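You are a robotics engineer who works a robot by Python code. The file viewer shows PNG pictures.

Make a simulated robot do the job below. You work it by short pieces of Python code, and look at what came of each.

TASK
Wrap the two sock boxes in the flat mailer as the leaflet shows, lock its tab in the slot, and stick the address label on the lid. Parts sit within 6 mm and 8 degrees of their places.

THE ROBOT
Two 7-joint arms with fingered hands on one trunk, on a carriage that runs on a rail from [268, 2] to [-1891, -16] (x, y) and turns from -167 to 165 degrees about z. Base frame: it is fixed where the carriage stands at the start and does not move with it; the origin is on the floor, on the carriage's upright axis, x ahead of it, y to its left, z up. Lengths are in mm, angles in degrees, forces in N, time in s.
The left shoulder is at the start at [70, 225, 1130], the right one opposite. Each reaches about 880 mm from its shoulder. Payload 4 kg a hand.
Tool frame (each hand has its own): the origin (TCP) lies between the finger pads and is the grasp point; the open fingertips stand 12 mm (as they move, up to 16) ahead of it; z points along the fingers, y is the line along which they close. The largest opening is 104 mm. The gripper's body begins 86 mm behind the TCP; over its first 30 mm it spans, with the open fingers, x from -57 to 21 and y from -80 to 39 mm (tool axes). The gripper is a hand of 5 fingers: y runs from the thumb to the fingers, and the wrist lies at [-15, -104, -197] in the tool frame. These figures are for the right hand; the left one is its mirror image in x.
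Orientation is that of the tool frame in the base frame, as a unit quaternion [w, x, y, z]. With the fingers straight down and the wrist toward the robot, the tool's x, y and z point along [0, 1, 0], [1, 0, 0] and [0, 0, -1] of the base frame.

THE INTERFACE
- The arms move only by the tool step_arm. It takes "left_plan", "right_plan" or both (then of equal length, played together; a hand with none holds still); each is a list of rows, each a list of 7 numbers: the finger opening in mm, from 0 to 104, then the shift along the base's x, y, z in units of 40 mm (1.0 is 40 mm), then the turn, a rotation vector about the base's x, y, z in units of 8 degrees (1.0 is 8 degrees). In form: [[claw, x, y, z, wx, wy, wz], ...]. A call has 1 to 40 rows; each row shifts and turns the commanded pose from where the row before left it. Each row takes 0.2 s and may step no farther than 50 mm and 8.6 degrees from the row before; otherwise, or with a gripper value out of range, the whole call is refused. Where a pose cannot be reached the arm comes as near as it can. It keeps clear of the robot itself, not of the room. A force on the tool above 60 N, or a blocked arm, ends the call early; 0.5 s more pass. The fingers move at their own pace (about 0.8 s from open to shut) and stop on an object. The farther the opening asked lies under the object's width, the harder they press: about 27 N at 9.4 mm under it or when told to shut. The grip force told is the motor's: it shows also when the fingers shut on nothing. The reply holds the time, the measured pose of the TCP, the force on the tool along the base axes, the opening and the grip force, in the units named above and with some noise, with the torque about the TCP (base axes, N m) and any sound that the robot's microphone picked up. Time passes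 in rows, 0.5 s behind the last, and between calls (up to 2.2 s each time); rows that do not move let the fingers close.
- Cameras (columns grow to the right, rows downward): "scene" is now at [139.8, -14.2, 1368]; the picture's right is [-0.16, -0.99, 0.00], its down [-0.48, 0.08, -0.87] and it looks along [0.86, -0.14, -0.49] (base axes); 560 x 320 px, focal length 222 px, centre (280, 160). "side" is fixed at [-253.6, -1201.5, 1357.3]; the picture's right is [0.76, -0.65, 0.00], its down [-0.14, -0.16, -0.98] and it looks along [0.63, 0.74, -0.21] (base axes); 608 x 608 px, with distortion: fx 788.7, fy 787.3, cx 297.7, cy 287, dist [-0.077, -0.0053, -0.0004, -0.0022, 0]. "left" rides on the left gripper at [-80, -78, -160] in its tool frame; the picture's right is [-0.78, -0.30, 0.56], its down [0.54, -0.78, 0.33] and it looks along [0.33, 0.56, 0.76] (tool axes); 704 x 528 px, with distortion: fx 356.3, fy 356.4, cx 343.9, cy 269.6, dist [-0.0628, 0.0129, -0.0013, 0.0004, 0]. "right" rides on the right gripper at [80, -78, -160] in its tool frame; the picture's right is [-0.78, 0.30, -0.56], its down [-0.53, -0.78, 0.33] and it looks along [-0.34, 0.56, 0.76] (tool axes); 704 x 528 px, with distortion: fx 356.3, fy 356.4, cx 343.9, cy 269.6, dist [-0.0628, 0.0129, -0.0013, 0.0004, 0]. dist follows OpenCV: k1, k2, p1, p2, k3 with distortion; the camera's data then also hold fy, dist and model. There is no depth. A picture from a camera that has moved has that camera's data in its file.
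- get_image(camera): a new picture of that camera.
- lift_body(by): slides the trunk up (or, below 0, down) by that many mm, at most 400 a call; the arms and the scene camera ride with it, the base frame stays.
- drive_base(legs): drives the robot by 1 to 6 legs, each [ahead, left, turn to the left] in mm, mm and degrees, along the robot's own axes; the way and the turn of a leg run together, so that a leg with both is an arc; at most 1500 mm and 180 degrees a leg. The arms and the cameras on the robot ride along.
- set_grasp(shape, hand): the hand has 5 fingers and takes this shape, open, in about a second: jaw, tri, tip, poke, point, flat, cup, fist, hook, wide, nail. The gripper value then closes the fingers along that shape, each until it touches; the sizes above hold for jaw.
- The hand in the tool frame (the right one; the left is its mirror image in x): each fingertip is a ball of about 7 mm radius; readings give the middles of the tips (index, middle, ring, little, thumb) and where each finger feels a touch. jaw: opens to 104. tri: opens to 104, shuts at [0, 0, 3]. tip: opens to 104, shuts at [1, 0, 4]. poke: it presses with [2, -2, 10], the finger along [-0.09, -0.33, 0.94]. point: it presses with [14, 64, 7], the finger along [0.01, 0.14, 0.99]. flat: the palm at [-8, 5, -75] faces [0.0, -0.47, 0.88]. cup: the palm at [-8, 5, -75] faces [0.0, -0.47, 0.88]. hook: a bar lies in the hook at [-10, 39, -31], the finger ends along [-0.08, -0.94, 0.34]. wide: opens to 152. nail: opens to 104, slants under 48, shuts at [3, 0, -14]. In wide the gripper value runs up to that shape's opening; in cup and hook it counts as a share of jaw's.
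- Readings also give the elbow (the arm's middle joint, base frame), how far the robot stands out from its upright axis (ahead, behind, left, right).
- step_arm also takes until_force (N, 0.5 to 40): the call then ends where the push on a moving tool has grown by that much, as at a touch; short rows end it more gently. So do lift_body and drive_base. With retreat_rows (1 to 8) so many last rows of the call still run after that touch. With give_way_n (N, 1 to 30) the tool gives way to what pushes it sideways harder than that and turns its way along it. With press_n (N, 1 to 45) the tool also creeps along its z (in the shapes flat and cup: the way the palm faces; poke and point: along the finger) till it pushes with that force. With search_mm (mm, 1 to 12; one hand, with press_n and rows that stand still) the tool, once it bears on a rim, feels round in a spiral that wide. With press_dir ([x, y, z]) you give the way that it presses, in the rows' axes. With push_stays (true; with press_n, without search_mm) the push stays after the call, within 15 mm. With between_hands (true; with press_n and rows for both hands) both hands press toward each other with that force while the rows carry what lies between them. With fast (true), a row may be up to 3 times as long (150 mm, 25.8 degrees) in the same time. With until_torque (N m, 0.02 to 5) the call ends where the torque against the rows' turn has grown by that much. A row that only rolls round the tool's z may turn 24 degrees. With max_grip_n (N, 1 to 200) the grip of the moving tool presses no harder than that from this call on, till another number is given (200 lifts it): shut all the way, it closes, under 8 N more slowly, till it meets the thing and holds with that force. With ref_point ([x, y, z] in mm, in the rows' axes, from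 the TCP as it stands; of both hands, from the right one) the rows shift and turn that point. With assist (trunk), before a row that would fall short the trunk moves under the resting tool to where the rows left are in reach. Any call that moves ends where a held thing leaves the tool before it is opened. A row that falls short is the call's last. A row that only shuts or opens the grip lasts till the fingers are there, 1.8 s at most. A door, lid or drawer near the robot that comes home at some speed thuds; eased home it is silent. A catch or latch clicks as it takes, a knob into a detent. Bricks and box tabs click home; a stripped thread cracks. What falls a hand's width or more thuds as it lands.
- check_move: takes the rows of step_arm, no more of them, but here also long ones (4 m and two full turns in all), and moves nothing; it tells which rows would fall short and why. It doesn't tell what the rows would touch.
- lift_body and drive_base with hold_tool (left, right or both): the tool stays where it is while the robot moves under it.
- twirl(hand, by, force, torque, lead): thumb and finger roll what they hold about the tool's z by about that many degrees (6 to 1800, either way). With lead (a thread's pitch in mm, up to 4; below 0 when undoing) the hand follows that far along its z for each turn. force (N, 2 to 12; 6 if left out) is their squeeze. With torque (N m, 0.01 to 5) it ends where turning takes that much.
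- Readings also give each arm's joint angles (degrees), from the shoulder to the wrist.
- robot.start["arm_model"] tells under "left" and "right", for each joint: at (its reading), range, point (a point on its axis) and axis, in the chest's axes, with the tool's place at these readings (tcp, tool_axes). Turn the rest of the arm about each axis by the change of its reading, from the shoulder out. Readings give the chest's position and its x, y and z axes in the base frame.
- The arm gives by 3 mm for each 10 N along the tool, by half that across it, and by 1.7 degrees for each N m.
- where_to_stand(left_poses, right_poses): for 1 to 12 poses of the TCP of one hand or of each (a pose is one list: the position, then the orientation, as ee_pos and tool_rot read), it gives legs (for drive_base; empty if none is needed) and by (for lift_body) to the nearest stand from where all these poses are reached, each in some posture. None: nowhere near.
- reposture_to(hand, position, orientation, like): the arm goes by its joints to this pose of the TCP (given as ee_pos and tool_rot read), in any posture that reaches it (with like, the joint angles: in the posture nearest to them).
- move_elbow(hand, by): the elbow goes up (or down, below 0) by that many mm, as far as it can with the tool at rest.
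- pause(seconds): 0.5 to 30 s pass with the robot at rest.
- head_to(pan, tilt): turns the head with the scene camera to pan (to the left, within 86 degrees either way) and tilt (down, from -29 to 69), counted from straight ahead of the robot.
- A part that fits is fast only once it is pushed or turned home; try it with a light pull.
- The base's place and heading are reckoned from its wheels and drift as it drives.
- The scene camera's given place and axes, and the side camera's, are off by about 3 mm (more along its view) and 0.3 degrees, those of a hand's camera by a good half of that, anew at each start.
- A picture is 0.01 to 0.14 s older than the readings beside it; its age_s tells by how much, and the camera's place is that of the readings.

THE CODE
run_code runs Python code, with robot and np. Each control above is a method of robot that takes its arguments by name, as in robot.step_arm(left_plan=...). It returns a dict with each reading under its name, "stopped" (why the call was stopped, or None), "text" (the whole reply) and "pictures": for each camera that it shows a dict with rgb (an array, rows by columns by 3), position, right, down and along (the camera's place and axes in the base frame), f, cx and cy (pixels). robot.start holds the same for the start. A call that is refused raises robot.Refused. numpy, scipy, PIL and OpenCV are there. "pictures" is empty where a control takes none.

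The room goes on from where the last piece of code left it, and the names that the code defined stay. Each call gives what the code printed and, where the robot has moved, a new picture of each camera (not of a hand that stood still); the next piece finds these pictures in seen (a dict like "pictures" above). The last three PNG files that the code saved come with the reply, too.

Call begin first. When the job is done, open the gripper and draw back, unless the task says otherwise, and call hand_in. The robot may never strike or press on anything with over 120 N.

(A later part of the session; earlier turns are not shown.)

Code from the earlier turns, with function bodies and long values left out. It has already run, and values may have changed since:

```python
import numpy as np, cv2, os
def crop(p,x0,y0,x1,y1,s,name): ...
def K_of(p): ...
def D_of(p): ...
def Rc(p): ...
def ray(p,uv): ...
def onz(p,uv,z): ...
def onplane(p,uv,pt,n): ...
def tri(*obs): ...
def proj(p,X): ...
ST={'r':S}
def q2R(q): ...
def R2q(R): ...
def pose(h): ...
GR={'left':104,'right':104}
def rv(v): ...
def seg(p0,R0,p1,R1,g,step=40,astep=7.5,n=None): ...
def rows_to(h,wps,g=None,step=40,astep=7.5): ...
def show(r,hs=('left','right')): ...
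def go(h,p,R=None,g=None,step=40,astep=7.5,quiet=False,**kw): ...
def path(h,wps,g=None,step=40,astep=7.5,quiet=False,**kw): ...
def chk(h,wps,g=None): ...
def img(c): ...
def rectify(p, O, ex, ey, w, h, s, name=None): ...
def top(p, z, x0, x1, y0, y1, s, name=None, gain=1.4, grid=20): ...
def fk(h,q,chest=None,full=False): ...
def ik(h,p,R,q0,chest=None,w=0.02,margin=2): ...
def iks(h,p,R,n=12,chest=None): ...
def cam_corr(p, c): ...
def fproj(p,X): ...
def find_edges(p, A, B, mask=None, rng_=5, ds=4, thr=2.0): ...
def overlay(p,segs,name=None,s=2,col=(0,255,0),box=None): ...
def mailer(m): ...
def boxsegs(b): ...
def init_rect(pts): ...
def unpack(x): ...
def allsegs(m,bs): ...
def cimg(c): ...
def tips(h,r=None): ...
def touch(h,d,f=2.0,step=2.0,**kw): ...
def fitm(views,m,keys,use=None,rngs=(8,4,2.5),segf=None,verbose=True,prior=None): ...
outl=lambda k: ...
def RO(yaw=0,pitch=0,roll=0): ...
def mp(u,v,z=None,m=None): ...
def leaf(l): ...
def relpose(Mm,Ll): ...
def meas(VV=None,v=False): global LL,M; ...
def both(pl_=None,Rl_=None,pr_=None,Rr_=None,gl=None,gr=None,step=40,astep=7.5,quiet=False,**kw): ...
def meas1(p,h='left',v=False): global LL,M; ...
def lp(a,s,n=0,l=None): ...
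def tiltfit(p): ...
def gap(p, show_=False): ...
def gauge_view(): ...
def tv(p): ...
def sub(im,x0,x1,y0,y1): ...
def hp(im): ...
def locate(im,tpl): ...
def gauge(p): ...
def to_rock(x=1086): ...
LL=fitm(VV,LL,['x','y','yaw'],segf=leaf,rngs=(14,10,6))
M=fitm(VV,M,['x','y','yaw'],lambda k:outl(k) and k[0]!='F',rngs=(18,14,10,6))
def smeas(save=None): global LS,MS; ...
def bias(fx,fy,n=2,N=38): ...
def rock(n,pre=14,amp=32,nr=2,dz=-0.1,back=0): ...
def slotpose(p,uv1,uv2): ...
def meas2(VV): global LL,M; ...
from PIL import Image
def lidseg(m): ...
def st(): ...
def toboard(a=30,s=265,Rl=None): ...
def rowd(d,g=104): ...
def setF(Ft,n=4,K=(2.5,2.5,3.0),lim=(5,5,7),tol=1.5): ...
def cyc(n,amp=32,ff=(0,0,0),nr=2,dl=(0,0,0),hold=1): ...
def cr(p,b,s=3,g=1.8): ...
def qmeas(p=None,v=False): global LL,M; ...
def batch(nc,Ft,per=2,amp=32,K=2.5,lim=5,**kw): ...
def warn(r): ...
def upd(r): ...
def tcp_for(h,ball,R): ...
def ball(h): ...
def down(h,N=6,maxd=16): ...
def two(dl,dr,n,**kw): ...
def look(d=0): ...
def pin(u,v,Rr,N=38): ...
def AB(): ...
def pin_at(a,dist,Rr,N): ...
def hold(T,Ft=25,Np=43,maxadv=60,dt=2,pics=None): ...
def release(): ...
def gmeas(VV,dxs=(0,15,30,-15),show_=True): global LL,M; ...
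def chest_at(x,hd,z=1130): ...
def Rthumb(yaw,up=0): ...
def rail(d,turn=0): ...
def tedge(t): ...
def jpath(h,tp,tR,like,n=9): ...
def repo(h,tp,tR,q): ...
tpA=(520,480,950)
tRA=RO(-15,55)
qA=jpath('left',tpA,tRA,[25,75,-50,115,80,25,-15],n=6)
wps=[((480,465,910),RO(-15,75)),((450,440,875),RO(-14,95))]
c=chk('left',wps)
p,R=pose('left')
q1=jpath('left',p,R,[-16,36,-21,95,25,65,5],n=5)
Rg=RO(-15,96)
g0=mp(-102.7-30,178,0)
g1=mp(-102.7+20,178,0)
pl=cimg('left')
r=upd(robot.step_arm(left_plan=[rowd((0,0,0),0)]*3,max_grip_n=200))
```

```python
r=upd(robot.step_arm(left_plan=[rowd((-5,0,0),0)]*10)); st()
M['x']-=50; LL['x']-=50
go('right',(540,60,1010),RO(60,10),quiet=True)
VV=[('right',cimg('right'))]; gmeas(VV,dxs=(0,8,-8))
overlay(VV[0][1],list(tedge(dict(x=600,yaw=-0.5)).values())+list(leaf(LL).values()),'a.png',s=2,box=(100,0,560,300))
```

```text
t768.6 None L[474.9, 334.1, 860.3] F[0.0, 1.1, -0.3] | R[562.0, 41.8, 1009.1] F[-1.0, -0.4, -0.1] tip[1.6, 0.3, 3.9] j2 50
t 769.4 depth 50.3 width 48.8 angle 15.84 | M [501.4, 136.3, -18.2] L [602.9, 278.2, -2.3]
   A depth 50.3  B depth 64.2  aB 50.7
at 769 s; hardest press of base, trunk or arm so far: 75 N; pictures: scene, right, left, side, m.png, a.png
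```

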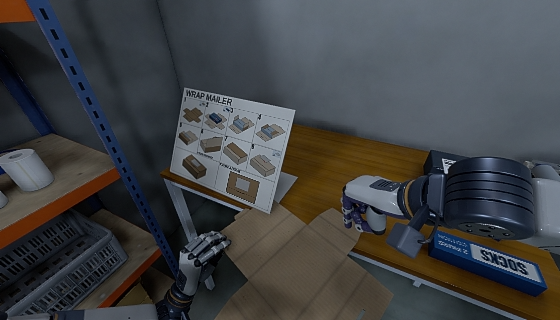

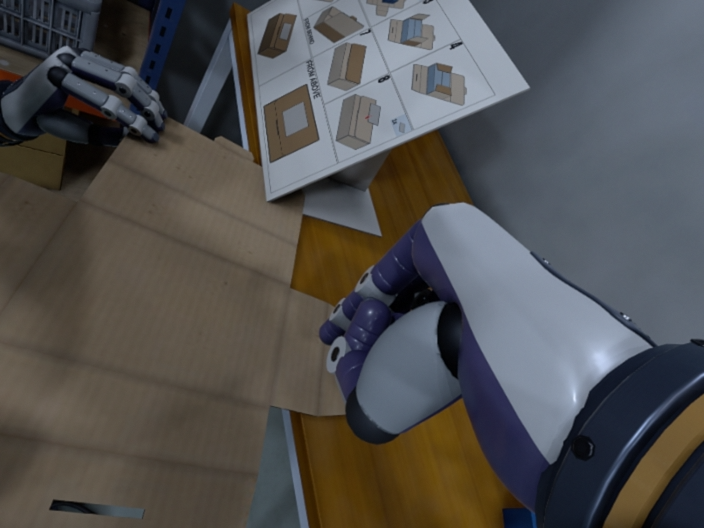

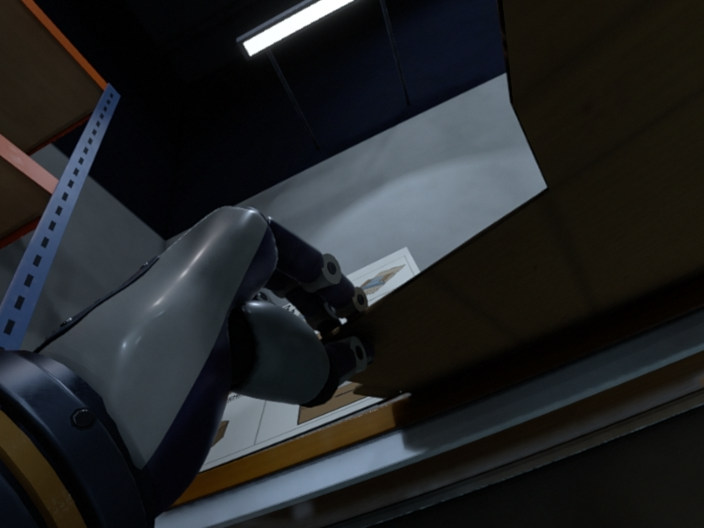

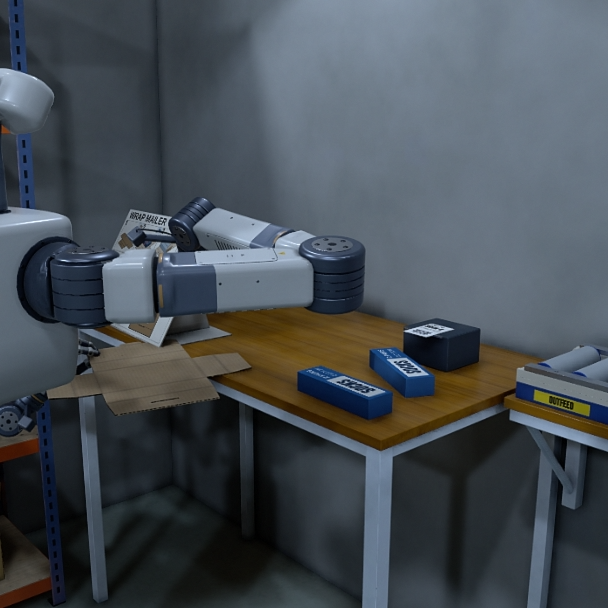

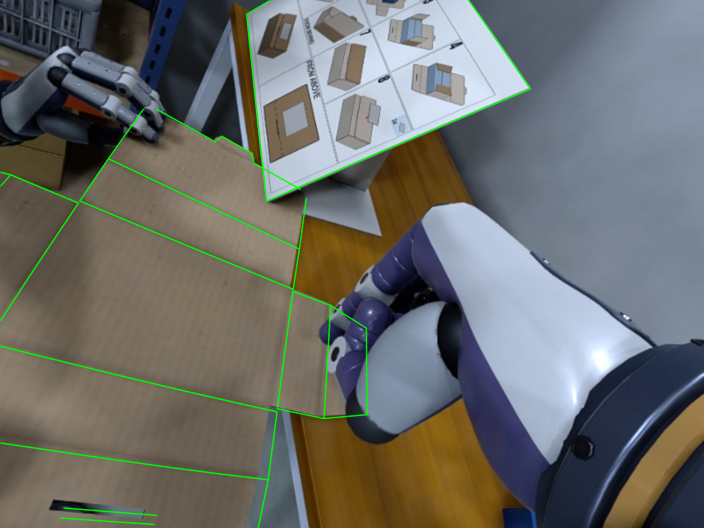

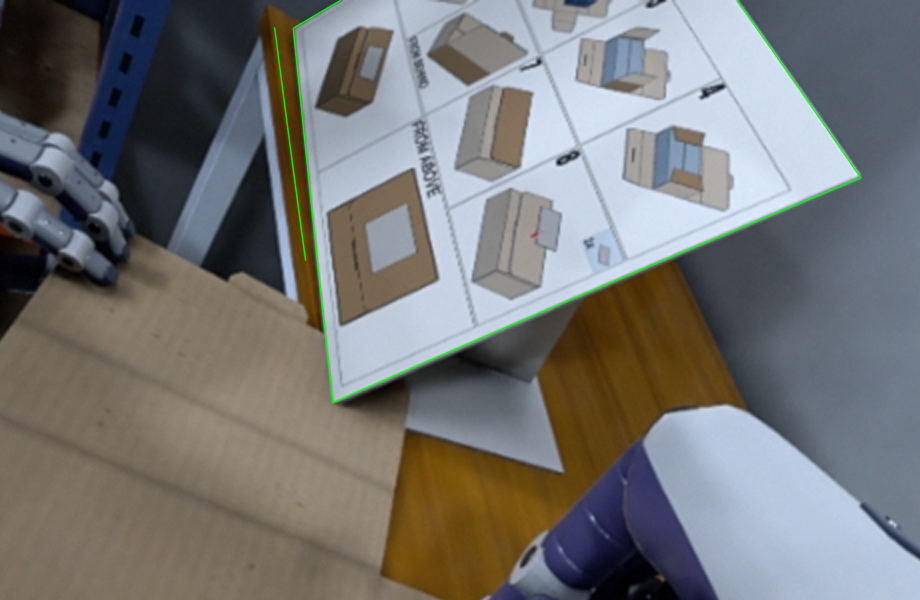

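```python
r=upd(robot.step_arm(left_plan=[rowd((-4,0,0),0)]*2)); LL['x']-=8; M['x']-=8
Rr=RO(60,22)
P=lp(24,0,0)+rv([0,0,LL['yaw']])@np.array([163,0,0]); P[2]=870.5; tgt=tcp_for('right',P,Rr); print(tgt)
wps=[(tgt+[-20,-110,90],Rr),(tgt+[0,-40,35],Rr),(tgt+[0,0,18],Rr)]
c=chk('right',wps)
r=path('right',wps,step=25); print(r['right_joint angles'],r['right_elbow'])
```

```text
[759.9 293.5 873.6]
every row is in reach
right fingertips at the last pose, as now bent (base frame): [[759.0, 295.0, 888.0], [758.0, 271.0, 934.0], [769.0, 257.0, 939.0], [777.0, 248.0, 944.0], [746.0, 280.0, 928.0]]
t=774.1 stopped=None
  right p=[761.0, 293.4, 890.9] q=[0.048, 0.254, 0.948, 0.184] F=[0.2, 0.4, -0.1] T=[-0.06, -0.03, 0.03] gap=0.0 gf=0.1
  left_touch: [[-4.9, -0.5, 1.4], [6.1, -0.4, 1.5], [27.9, -0.6, 0.1], None, [0.3, -4.2, 2.7]]
[76.9, 4.9, -85.3, 59.8, 65.5, -28.3, 13.5] [544.7, -145.5, 1060.0]
at 774 s; hardest press of base, trunk or arm so far: 75 N; pictures: scene, right, left, side
```

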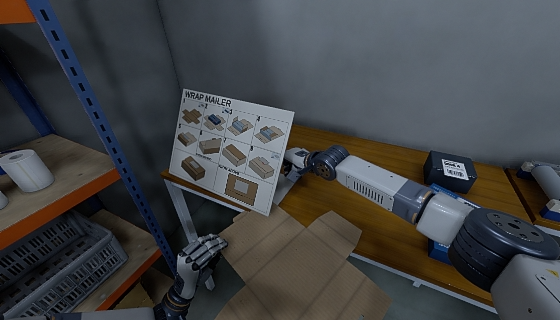

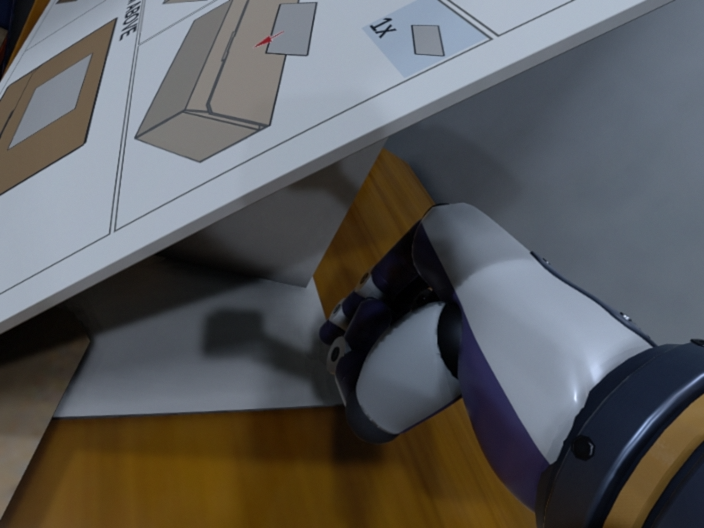

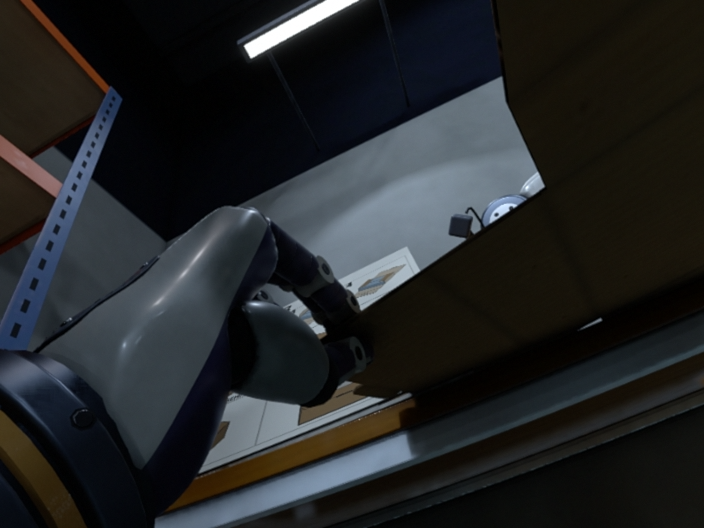

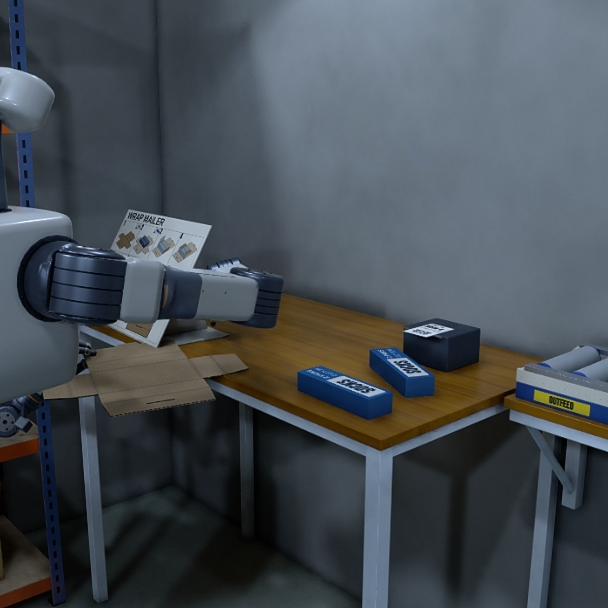

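```python
def rpress(N,n=5):
    for i in range(n):
        d=np.clip((N-ST['r']['right_wrist_force'][2])/3.0,-8,8)
        if abs(d)<0.6: break
        r=upd(robot.step_arm(right_plan=[rowd((0,0,-d/2))]*2))
        if r['stopped']: break
r=upd(robot.step_arm(right_plan=[rowd((0,0,-4))]*6)); st()
rpress(38); st()
PR0=cimg('right')
def st2():
    r=ST['r']; p=np.array(r['left_ee_pos']); d=p-HP; th=np.degrees(np.arctan2(-d[2],-d[0])); rad=np.hypot(d[0],d[2]); F=np.array(r['left_wrist_force'])
    e=np.array([d[0],0,d[2]])/rad; n=np.array([-e[2],0,e[0]]); n=n*np.sign(n[2])
    print('  t%.1f %s L%s th %.1f rad %.1f T %.1f S %.1f Fy %.1f | R%s F%s | thumb %s idx %s j6 %.0f'%(r['time_s'],r['stopped'],r['left_ee_pos'],th,rad,-F@e,F@n,F[1],r['right_ee_pos'],r['right_wrist_force'],r['left_fingertips'][4],r['left_fingertips'][0],r['left_joint angles'][5]))
    return th,rad,-F@e,F@n
HP=np.array([597.,334,864]); st2()
CM={'th':1.7,'rad':130.}   # commanded polar coordinates of the left TCP about the pinch line
def pol(th,rad): return np.array([-rad*np.cos(np.radians(th)),0,-rad*np.sin(np.radians(th))])
KP=0.45  # share of the bend by which the hand pitches along
def arc(th,rad,n,dy=0):
    rows=[]
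    for i in range(n):
        a=(CM['th']+(th-CM['th'])*i/n,CM['rad']+(rad-CM['rad'])*i/n); b=(CM['th']+(th-CM['th'])*(i+1)/n,CM['rad']+(rad-CM['rad'])*(i+1)/n)
        d=pol(*b)-pol(*a); d[1]=dy/n; w=rowd(d,0); w[5]=float(-(b[0]-a[0])*KP/8); rows.append(w)
    CM['th']=th; CM['rad']=rad; return rows
upd(robot.step_arm(left_plan=arc(1.7,133,1))); st2()
for th in (5,9,13,17):
    r=upd(robot.step_arm(left_plan=arc(th,133,2))); st2()
    if r['stopped']: break
print(r['left_touch'])
```

```text
t775.6 None L[467.1, 333.2, 861.3] F[0.4, 0.7, -0.1] | R[760.2, 294.2, 871.0] F[-0.7, -0.6, 6.4] tip[2.7, 0.6, 3.2] j2 4
  t779.7 None L[466.0, 331.1, 862.1] F[4.1, -1.1, -0.4] | R[758.8, 294.8, 869.3] F[0.1, -2.5, 33.2] tip[1.8, -0.3, 3.1] j2 4
  t779.7 None L[466.0, 331.1, 862.1] th 0.8 rad 131.0 T 4.1 S -0.5 Fy -1.1 | R[758.8, 294.8, 869.3] F[0.1, -2.5, 33.2] | thumb [1.1, -9.4, 2.5] idx [-7.2, 3.0, 3.1] j6 87
  t780.4 None L[465.7, 331.4, 862.3] th 0.7 rad 131.3 T 8.1 S -0.2 Fy 0.4 | R[758.4, 294.3, 869.2] F[-2.6, -3.9, 33.5] | thumb [1.1, -9.4, 2.5] idx [-9.3, 3.4, 3.5] j6 87
  t781.4 None L[464.4, 331.2, 857.3] th 2.9 rad 132.8 T 9.8 S 3.4 Fy 2.4 | R[758.3, 293.7, 869.5] F[-3.5, -5.1, 34.6] | thumb [-0.5, -7.7, 2.8] idx [-7.5, 2.9, 2.7] j6 88
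  t782.3 None L[464.8, 329.8, 852.5] th 5.0 rad 132.7 T 8.9 S 10.8 Fy 2.2 | R[757.9, 293.2, 869.4] F[-2.7, -5.8, 33.7] | thumb [1.3, -7.2, 2.8] idx [-5.0, 5.2, 4.5] j6 91
  t783.3 None L[464.7, 330.8, 844.2] th 8.5 rad 133.8 T 6.7 S 11.2 Fy 2.1 | R[758.6, 291.7, 870.5] F[-3.3, -4.5, 33.6] | thumb [1.1, -6.2, 2.7] idx [-4.9, 6.1, 3.9] j6 93
  t784.3 None L[466.5, 330.8, 834.3] th 12.8 rad 133.8 T 4.8 S 13.3 Fy 0.6 | R[758.9, 292.0, 870.3] F[-1.3, -2.9, 32.5] | thumb [1.1, -6.2, 2.7] idx [-5.9, 5.2, 4.1] j6 96
[[-5.2, 0.3, 4.7], [12.1, 0.8, 3.2], [27.3, 1.7, 1.0], None, [1.0, -2.5, 3.1]]
at 784 s; hardest press of base, trunk or arm so far: 75 N; pictures: scene, right, left, side
```

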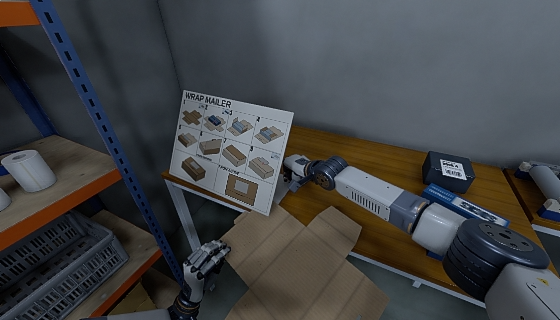

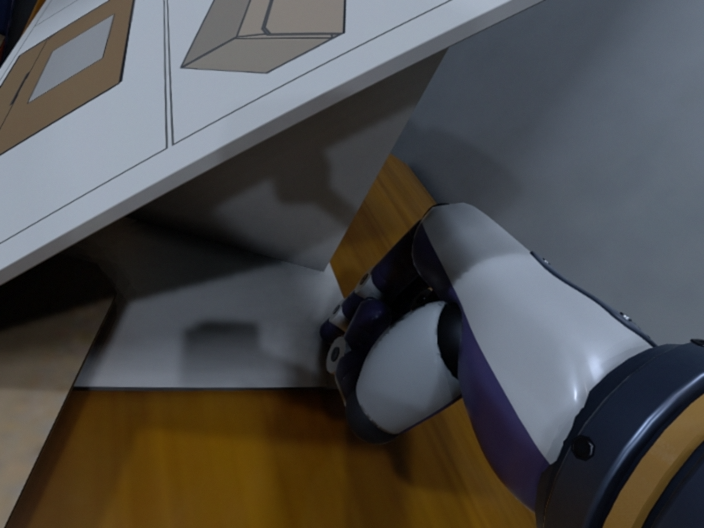

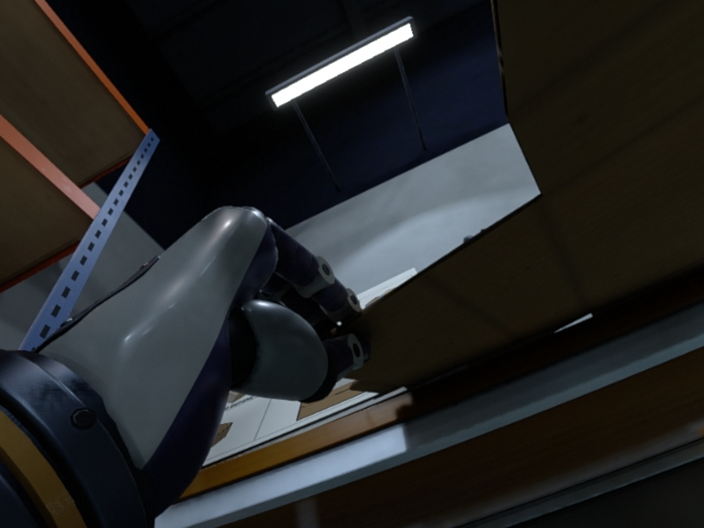

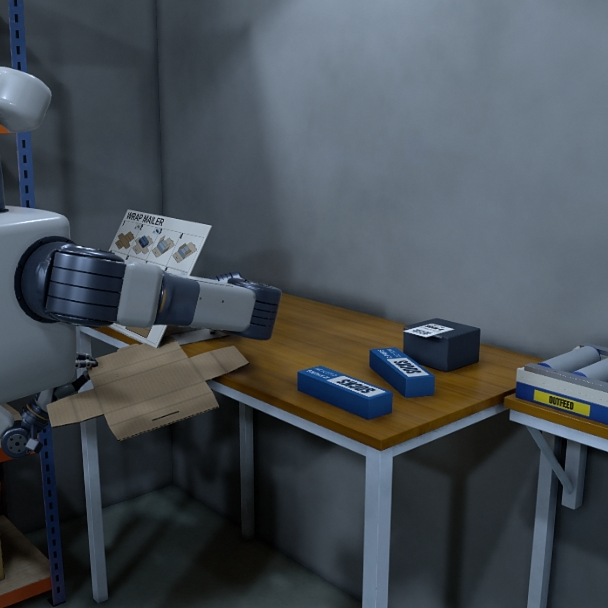

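```python
for th,rad in ((21,135),(26,137),(31,138),(36,138)):
    r=upd(robot.step_arm(left_plan=arc(th,rad,2))); a=st2()
    if r['stopped'] or a[3]>28: break
PA=cimg('right'); SA=img('side'); Image.fromarray(SA['rgb'][180:520,0:340]).resize((680,680)).save('b.png')
for th in (30,22,14,8,4):
    r=upd(robot.step_arm(left_plan=arc(th,CM['rad'],2))); a=st2()
PR1=cimg('right')
Image.fromarray(np.hstack([cr(P,(0,180,200,420),s=2,g=2.2) for P in (PR0,PA,PR1)])).save('a.png')
```

```text
t787.1 None L[468.3, 330.6, 825.3] th 16.7 rad 134.4 T 5.9 S 15.5 Fy -0.4 | R[758.2, 293.2, 869.6] F[0.1, -1.4, 32.0] | thumb [-0.2, -6.4, 2.0] idx [-4.7, 5.8, 4.3] j6 98
  t787.9 None L[471.7, 331.5, 817.3] th 20.4 rad 133.7 T 3.4 S 13.6 Fy 1.0 | R[758.2, 293.2, 869.3] F[-0.8, -1.6, 31.7] | thumb [-0.7, -3.4, 2.3] idx [-5.9, 9.6, 4.1] j6 101
  t788.9 None L[475.7, 332.4, 801.9] th 27.1 rad 136.3 T 2.8 S 17.8 Fy 0.5 | R[758.1, 293.0, 869.2] F[-1.2, -3.2, 31.1] | thumb [0.2, -2.3, 1.4] idx [-6.4, 9.3, 5.6] j6 104
  t789.9 None L[480.6, 331.0, 792.3] th 31.6 rad 136.7 T 2.7 S 4.4 Fy 0.9 | R[758.4, 292.6, 869.3] F[-4.5, -5.8, 30.7] | thumb [-0.2, -2.4, 1.6] idx [-4.9, 8.9, 4.4] j6 108
  t791.2 None L[472.6, 329.9, 802.9] th 26.2 rad 138.6 T 3.3 S 11.7 Fy 0.3 | R[758.5, 292.4, 869.7] F[-2.7, -3.8, 31.8] | thumb [0.8, -3.3, 0.0] idx [-4.9, 8.9, 4.4] j6 104
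  t792.2 None L[467.1, 332.1, 822.1] th 17.9 rad 136.5 T 4.1 S 12.1 Fy 0.5 | R[758.4, 293.0, 870.5] F[1.7, 1.0, 31.2] | thumb [0.1, -2.2, 1.1] idx [-4.9, 8.9, 4.4] j6 99
  t793.1 None L[461.6, 330.8, 839.2] th 10.4 rad 137.7 T 5.3 S 8.6 Fy -0.1 | R[758.2, 292.9, 870.9] F[-1.4, -1.2, 33.2] | thumb [0.1, -2.2, 1.1] idx [-4.9, 8.9, 4.4] j6 94
  t794.1 None L[460.1, 330.5, 848.8] th 6.3 rad 137.7 T 7.7 S 0.4 Fy -0.1 | R[758.8, 295.2, 869.7] F[0.5, -0.4, 34.4] | thumb [-0.2, -2.9, 2.4] idx [-6.7, 7.5, 5.9] j6 91
  t795.1 None L[458.3, 330.1, 857.6] th 2.6 rad 138.8 T 7.2 S -0.1 Fy -2.2 | R[760.0, 293.9, 870.8] F[0.6, 1.1, 34.3] | thumb [-0.1, -4.6, 2.2] idx [-6.0, 6.4, 4.1] j6 89
at 795 s; hardest press of base, trunk or arm so far: 75 N; pictures: scene, left, side, b.png, a.png
```

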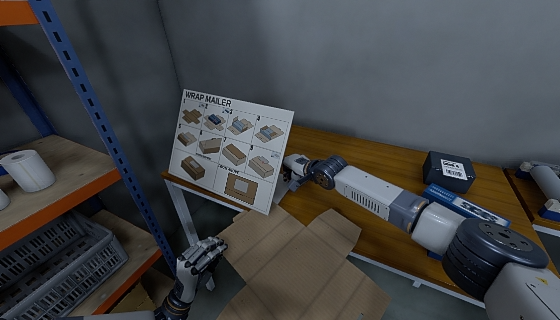

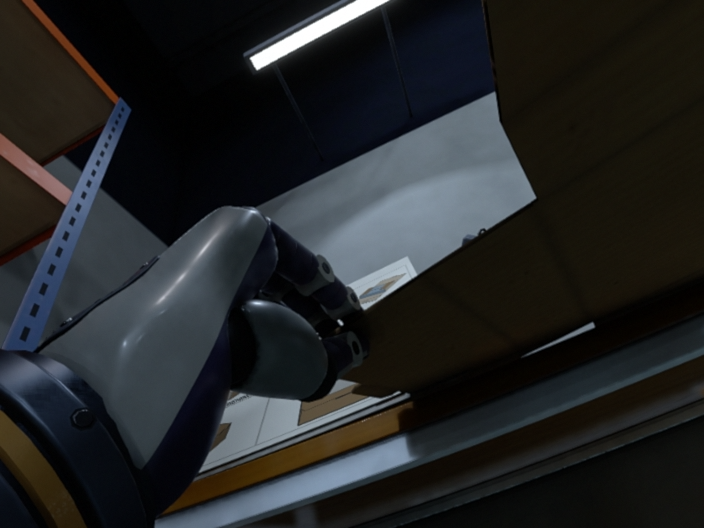

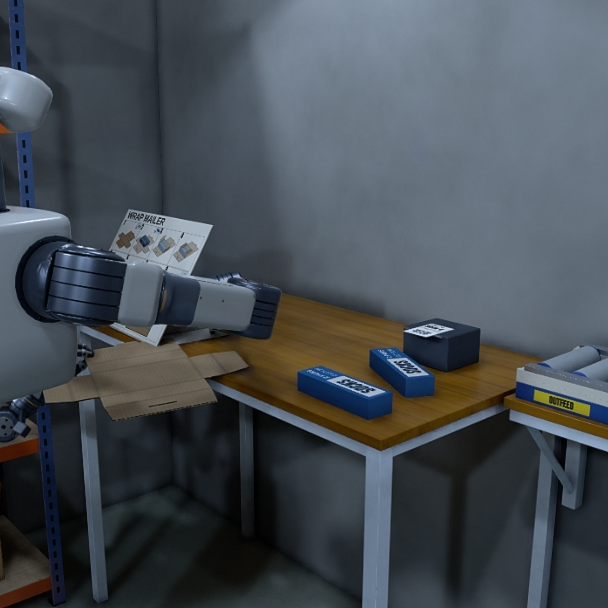

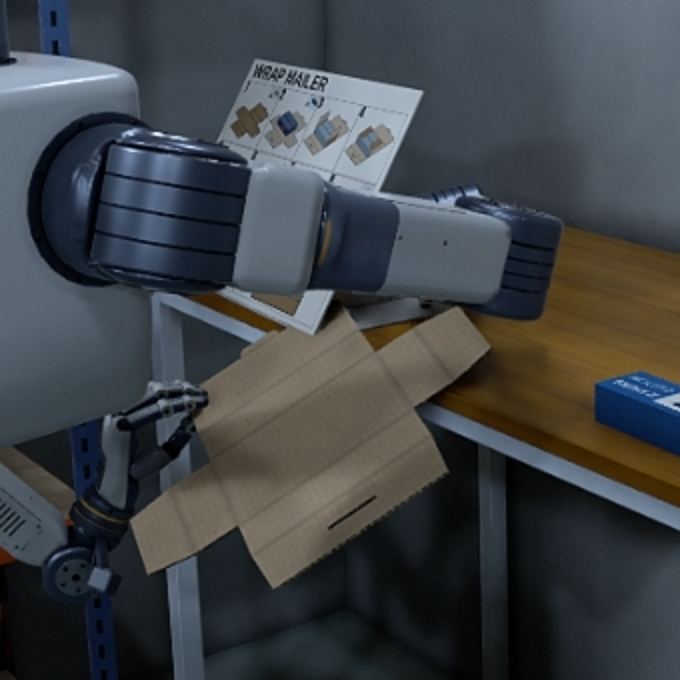

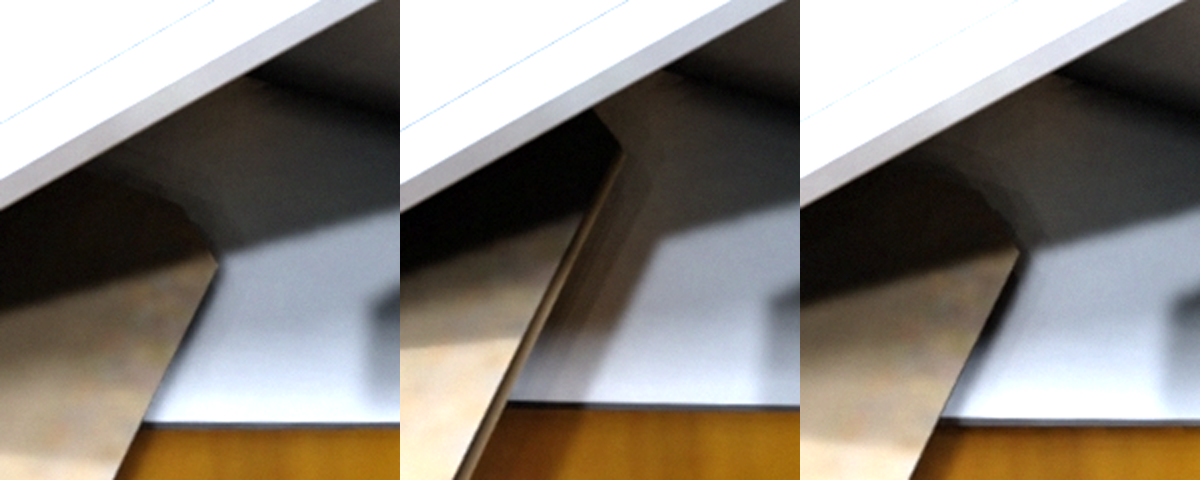

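```python
Z0=rowd((0,0,0),0)
def regrip(d,g=0):
    upd(robot.step_arm(left_plan=[rowd((0,0,0),16)]))
    u=rv([0,0,-15])@np.array([1,0,0.]); n=int(np.ceil(abs(d)/12))
    upd(robot.step_arm(left_plan=[rowd(u*d/n,16)]*n))
    upd(robot.step_arm(left_plan=[rowd((0,0,0),g)]*2))
upd(robot.step_arm(left_plan=arc(1.7,CM['rad']-3,1))); st2()
regrip(14); CM['rad']-=13.5; st2(); print(ST['r']['left_touch'])
PL0=cimg('left')
for i in range(7):
    r=upd(robot.step_arm(left_plan=arc(1.7,CM['rad']+2,1)+[Z0]*3)); a=st2()
    if a[2]>22: break
PL1=cimg('left')
Image.fromarray(np.hstack([cr(P,(280,150,600,420),s=2,g=2.5) for P in (PL0,PL1)])).save('a.png')
```

```text
t795.8 None L[458.3, 331.0, 861.8] th 0.9 rad 138.7 T 3.6 S -1.1 Fy -2.9 | R[759.6, 293.4, 871.1] F[-0.5, -1.3, 34.0] | thumb [-0.1, -4.6, 2.2] idx [-6.0, 6.4, 4.1] j6 87
  t801.9 None L[474.6, 329.6, 860.6] th 1.6 rad 122.4 T -0.2 S 0.1 Fy -0.6 | R[757.9, 293.0, 869.2] F[-4.5, -5.0, 33.1] | thumb [-0.1, -12.3, 1.5] idx [-6.8, 0.3, 3.1] j6 85
[[-7.3, -4.6, 1.8], [9.2, -4.2, 3.1], [27.8, -3.5, 0.4], None, [0.4, -7.4, 1.6]]
  t802.8 None L[474.3, 329.4, 860.8] th 1.5 rad 122.7 T 4.7 S -0.9 Fy 0.5 | R[757.9, 293.1, 869.3] F[-4.9, -5.4, 33.8] | thumb [-0.1, -12.3, 1.5] idx [-6.8, 0.3, 3.1] j6 85
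  t803.8 None L[474.0, 329.9, 860.0] th 1.9 rad 123.1 T 6.7 S 0.6 Fy 0.2 | R[758.0, 293.2, 869.3] F[-4.2, -6.6, 33.9] | thumb [-0.1, -12.3, 1.5] idx [-6.8, 0.3, 3.1] j6 85
  t804.9 None L[473.7, 329.9, 860.1] th 1.8 rad 123.4 T 10.7 S -0.9 Fy 1.0 | R[758.1, 292.3, 869.3] F[-6.2, -5.7, 34.3] | thumb [-0.1, -12.3, 1.5] idx [-6.8, 0.3, 3.1] j6 85
  t805.8 None L[473.8, 329.4, 861.7] th 1.1 rad 123.2 T 14.5 S -0.4 Fy 0.6 | R[758.0, 292.2, 869.3] F[-6.3, -5.8, 34.3] | thumb [-0.1, -12.3, 1.5] idx [-6.8, 0.3, 3.1] j6 86
  t806.9 None L[473.0, 329.0, 860.3] th 1.7 rad 124.1 T 17.5 S 0.1 Fy 0.1 | R[757.8, 292.1, 869.4] F[-8.0, -6.7, 35.8] | thumb [-0.1, -12.3, 1.5] idx [-6.8, 0.3, 3.1] j6 86
  t807.8 None L[472.6, 329.2, 860.1] th 1.8 rad 124.5 T 19.0 S -1.1 Fy -1.2 | R[757.9, 292.5, 869.3] F[-7.1, -5.5, 34.7] | thumb [-0.1, -12.3, 1.5] idx [-6.8, 0.3, 3.1] j6 86
  t808.8 None L[469.4, 329.8, 860.0] th 1.8 rad 127.7 T 18.1 S -0.2 Fy -0.7 | R[754.6, 295.1, 869.6] F[-9.7, -4.3, 34.5] | thumb [-0.1, -12.3, 1.5] idx [-6.8, 0.3, 3.1] j6 86
at 809 s; hardest press of base, trunk or arm so far: 75 N; pictures: scene, right, left, side, a.png
```

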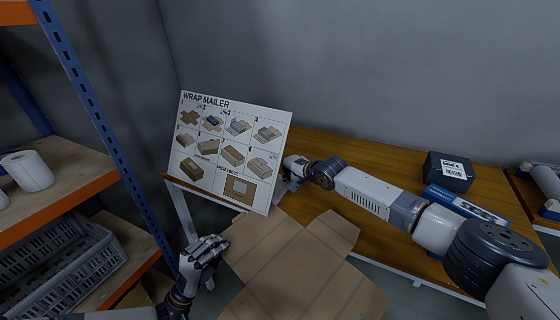

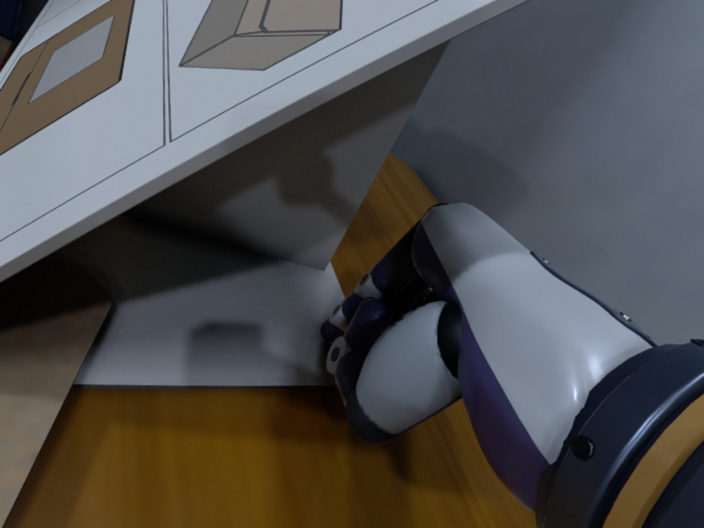

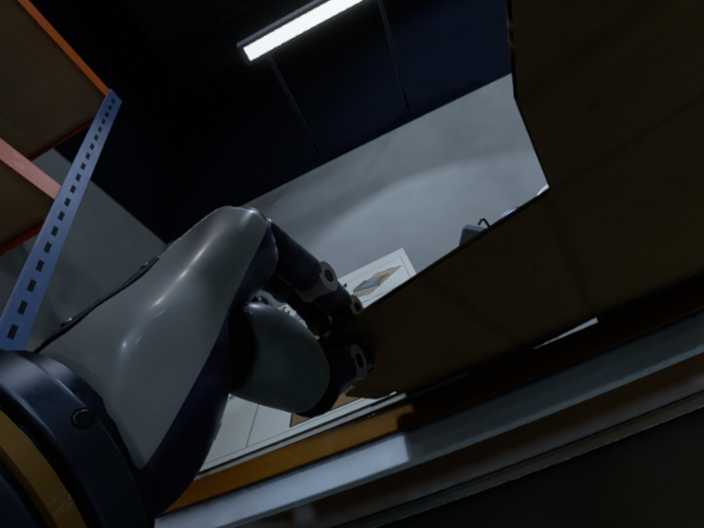

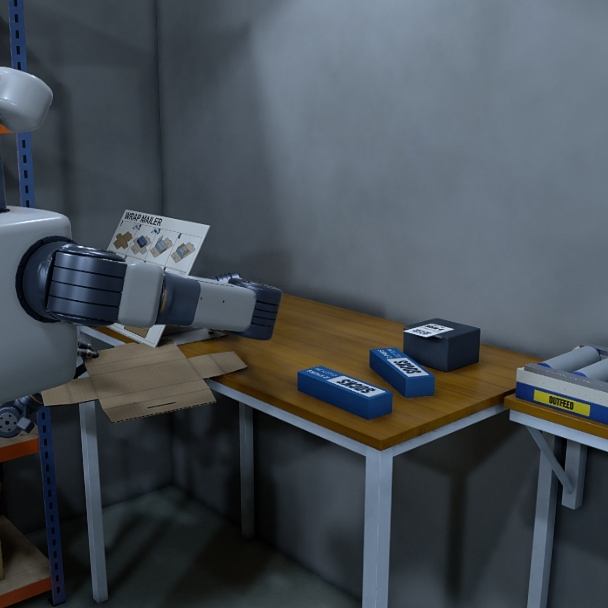

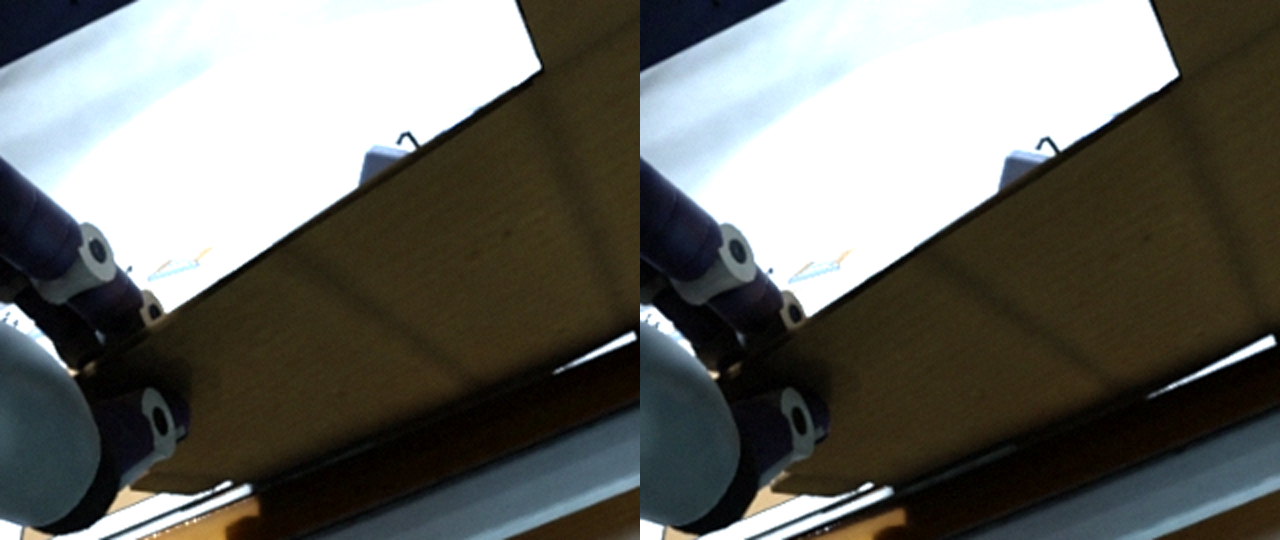

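```python
HP[0]=594; print(CM)
rpress(40)
r=upd(robot.step_arm(left_plan=arc(1.7,CM['rad']-2,1)+[Z0]*3)); st2()
PR0=cimg('right')
for th in (8,16,25,34,25,16,8,1.7):
    r=upd(robot.step_arm(left_plan=arc(th,CM['rad'],2)+[Z0]*3)); a=st2()
    if r['stopped']: break
PR1=cimg('right')
Image.fromarray(np.hstack([cr(P,(0,220,160,420),s=3,g=2.2) for P in (PR0,PR1)])).save('a.png')
```

```text
{'th': 1.7, 'rad': 135.5}
  t811.8 None L[469.4, 329.5, 860.2] th 1.7 rad 124.7 T 16.0 S -0.6 Fy 0.6 | R[754.6, 294.9, 869.4] F[-10.4, -8.0, 39.6] | thumb [-0.1, -12.3, 1.5] idx [-6.8, 0.3, 3.1] j6 86
  t812.9 None L[469.5, 329.5, 853.0] th 5.0 rad 125.0 T 13.3 S 9.1 Fy 0.4 | R[754.7, 296.0, 869.3] F[-11.4, -7.1, 37.8] | thumb [0.7, -10.1, 2.6] idx [-5.9, 2.3, 3.6] j6 90
  t814.2 None L[470.4, 329.2, 835.7] th 12.9 rad 126.8 T 9.8 S 14.1 Fy 1.1 | R[754.4, 295.7, 869.1] F[-9.1, -6.0, 35.9] | thumb [0.2, -8.3, 0.7] idx [-6.0, 4.4, 4.3] j6 94
  t815.7 None L[476.0, 329.5, 815.1] th 22.5 rad 127.7 T 6.4 S 1.4 Fy 0.3 | R[754.9, 296.0, 869.1] F[-6.3, -3.5, 33.7] | thumb [-0.7, -6.4, 1.5] idx [-5.8, 4.9, 5.3] j6 100
  t817.2 None L[485.9, 330.3, 794.9] th 32.6 rad 128.3 T 6.9 S 4.0 Fy 0.4 | R[755.7, 294.8, 869.5] F[-5.5, -2.0, 35.9] | thumb [1.2, -7.2, 0.7] idx [-4.7, 4.5, 4.9] j6 106
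  t818.3 None L[474.7, 330.1, 816.1] th 21.9 rad 128.6 T 3.6 S 16.4 Fy 0.3 | R[756.0, 294.6, 869.5] F[-2.4, -1.4, 34.4] | thumb [0.1, -5.2, 0.1] idx [-5.5, 7.0, 5.7] j6 100
  t819.4 None L[469.4, 331.1, 833.8] th 13.6 rad 128.2 T 6.0 S 12.9 Fy 0.2 | R[756.8, 295.1, 869.3] F[-2.8, -1.1, 35.2] | thumb [0.1, -5.2, 0.1] idx [-5.5, 7.0, 5.7] j6 95
  t820.5 None L[466.3, 330.1, 848.8] th 6.8 rad 128.6 T 4.8 S 5.9 Fy -0.6 | R[756.8, 296.3, 868.9] F[-2.2, -0.9, 36.1] | thumb [0.1, -5.2, 0.1] idx [-5.4, 6.3, 4.8] j6 90
  t822.0 None L[465.7, 331.7, 858.7] th 2.4 rad 128.4 T 5.4 S 0.5 Fy -1.4 | R[757.2, 296.7, 869.4] F[-4.9, -0.3, 36.8] | thumb [-0.2, -7.1, 1.6] idx [-5.2, 3.8, 4.4] j6 86
at 822 s; hardest press of base, trunk or arm so far: 75 N; pictures: scene, left, side, a.png
```

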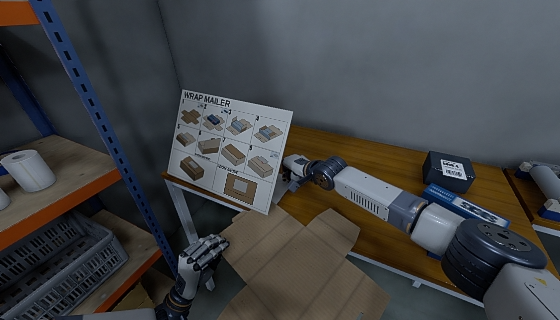

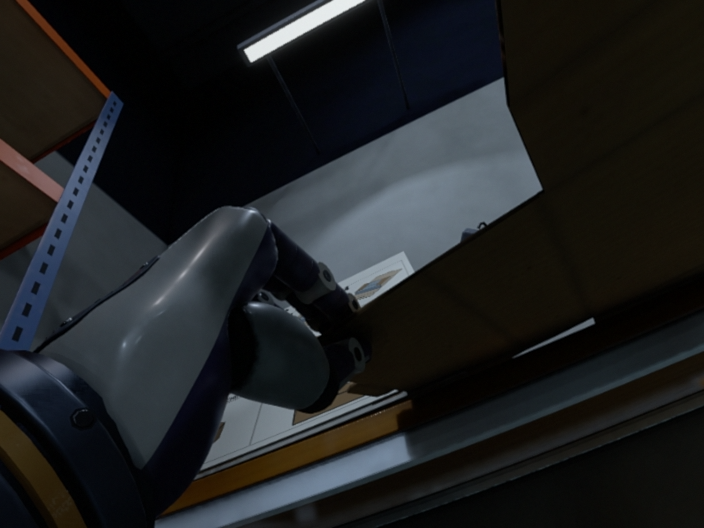

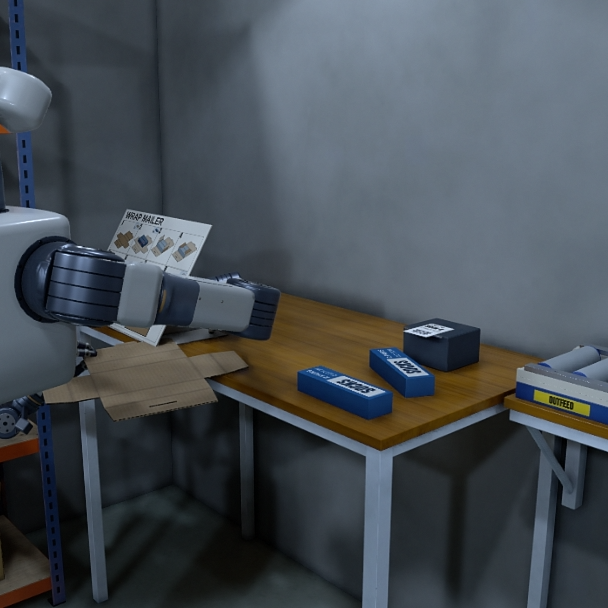

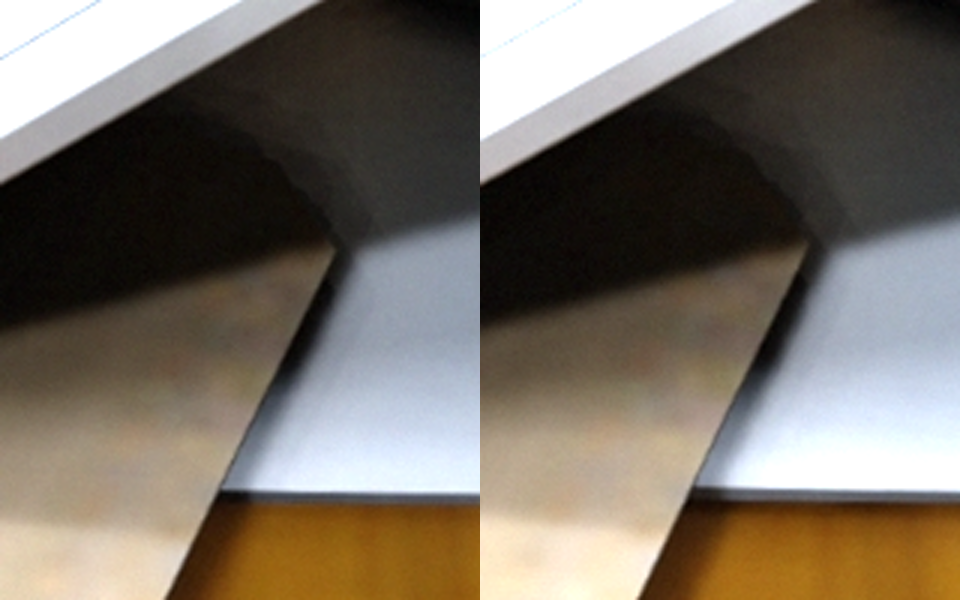

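```python
print([k for k in ST['r'] if 'mean' in k]); 
def stand2(l):
    R=rv([0,0,l['yaw']]); O=np.array([l['x'],l['y'],0]); P=lambda x,a,z:O+R@np.array([x,a,z])
    return {'br':(lp(0,45,0,l),lp(0,190,0,l)),'pr':(P(70,0,860.5),P(150,0,860.5)),'pb':(P(189,50,863.5),P(189,110,863.5))}
def faredge(m):
    R=rv([0,0,m['yaw']]); O=np.array([m['x'],m['y'],m['z']]); return {'f':(O+R@np.array([0,-22,0]),O+R@np.array([0,30,0]))}
SS=dict(LL); SS['x']=595.
FE=dict(x=645.,y=280.,z=867.,yaw=-18.)
def fmeas(p=None,name=None):
    global SS,FE
    p=p or cimg('right'); V=[('right',p)]
    SS=fitm(V,SS,['x','y'],use=lambda k:k!='pb',segf=stand2,rngs=(10,5,3),verbose=False)
    FE['y']=SS['y']; FE=fitm(V,FE,['x','yaw'],segf=faredge,rngs=(22,10,5,3),verbose=False)
    print('  >> t%.0f stand x %.1f y %.1f | far edge at A: %.1f  yaw %.1f'%(ST['r']['time_s'],SS['x'],SS['y'],FE['x']-SS['x'],FE['yaw']))
    if name: overlay(p,list(stand2(SS).values())+list(faredge(FE).values()),name,s=2,box=(0,0,520,528))
    return FE['x']-SS['x']
fmeas(PR0); fmeas(PR1,'a.png')
ps=cimg('side'); print('chest corner',[onplane(ps,(77,300),(0,y,0),(0,1,0)).round(0) for y in(-130,-160)] if 'onplane' in globals() else '')
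```

```text
['left_mean force', 'right_mean force']
  >> t822 stand x 593.4 y 279.3 | far edge at A: 47.6  yaw -18.6
  >> t822 stand x 593.1 y 281.0 | far edge at A: 49.5  yaw -18.2
chest corner [array([ 232., -130., 1097.]), array([ 219., -160., 1104.])]
at 822 s; hardest press of base, trunk or arm so far: 75 N; pictures: a.png
```

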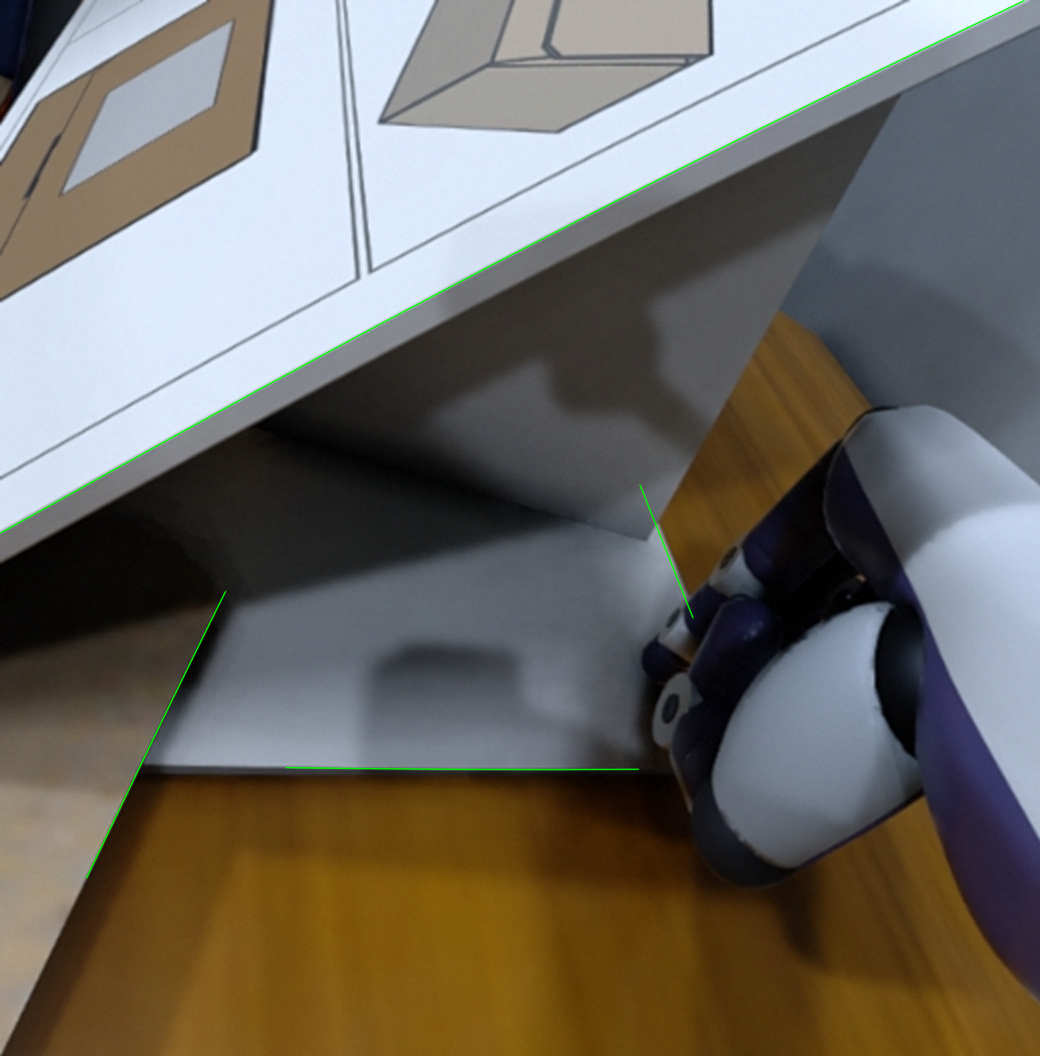

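```python
def st2():
    r=ST['r']; p=np.array(r['left_ee_pos']); d=p-HP; th=np.degrees(np.arctan2(-d[2],-d[0])); rad=np.hypot(d[0],d[2]); F=np.array(r['left_wrist_force'])
    e=np.array([d[0],0,d[2]])/rad; n=np.array([-e[2],0,e[0]]); n=n*np.sign(n[2])
    print('  t%.1f %s L%s th %.1f rad %.1f T %.1f S %.1f Fy %.1f | R%s F%s | j6 %.0f'%(r['time_s'],r['stopped'],r['left_ee_pos'],th,rad,-F@e,F@n,F[1],r['right_ee_pos'],r['right_wrist_force'],r['left_joint angles'][5]))
    return th,rad,-F@e,F@n
def strokes(n,thm=33,feed=2.5,th0=1.7):
    rows=[]
    for i in range(n):
        rows+=arc(thm,CM['rad'],3)+arc(thm,CM['rad']+feed,1)+arc(th0,CM['rad'],3)+[Z0]
    r=upd(robot.step_arm(left_plan=rows)); return st2()
def tension(T):
    for i in range(2):
        a=(T-ST['r']['left_wrist_force'][0])*0.55
        if abs(a)<0.8: break
        upd(robot.step_arm(left_plan=arc(CM['th'],CM['rad']+float(np.clip(a,-10,9)),1)))
    st2()
PR0=cimg('right'); PL0=cimg('left')
upd(robot.step_arm(left_plan=arc(1.7,CM['rad']-3,1)))
regrip(12); CM['rad']-=11.6; st2(); PL1=cimg('left')
tension(14)
strokes(5)
PR1=cimg('right'); PL2=cimg('left'); fmeas(PR1)
Image.fromarray(np.hstack([cr(P,(0,220,160,420),s=3,g=2.2) for P in (PR0,PR1)])).save('a.png')
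Image.fromarray(np.hstack([cr(P,(280,170,560,420),s=2,g=2.5) for P in (PL1,PL2)])).save('b.png')
```

```text
t826.3 None L[477.1, 327.4, 858.8] th 2.5 rad 117.0 T 0.3 S -0.1 Fy 0.2 | R[756.9, 296.3, 869.0] F[-4.1, -1.8, 36.3] | j6 85
  t827.0 None L[475.6, 326.4, 859.5] th 2.2 rad 118.5 T 13.4 S -1.1 Fy 0.4 | R[757.3, 296.8, 869.1] F[-6.3, -2.8, 38.7] | j6 85
  t835.5 None L[462.6, 326.8, 860.6] th 1.5 rad 131.4 T 13.6 S -0.4 Fy 0.0 | R[759.2, 296.6, 871.0] F[-5.3, -1.2, 39.6] | j6 85
  >> t836 stand x 593.2 y 281.5 | far edge at A: 48.1  yaw -17.1
at 836 s; hardest press of base, trunk or arm so far: 75 N; pictures: scene, left, side, a.png, b.png
```

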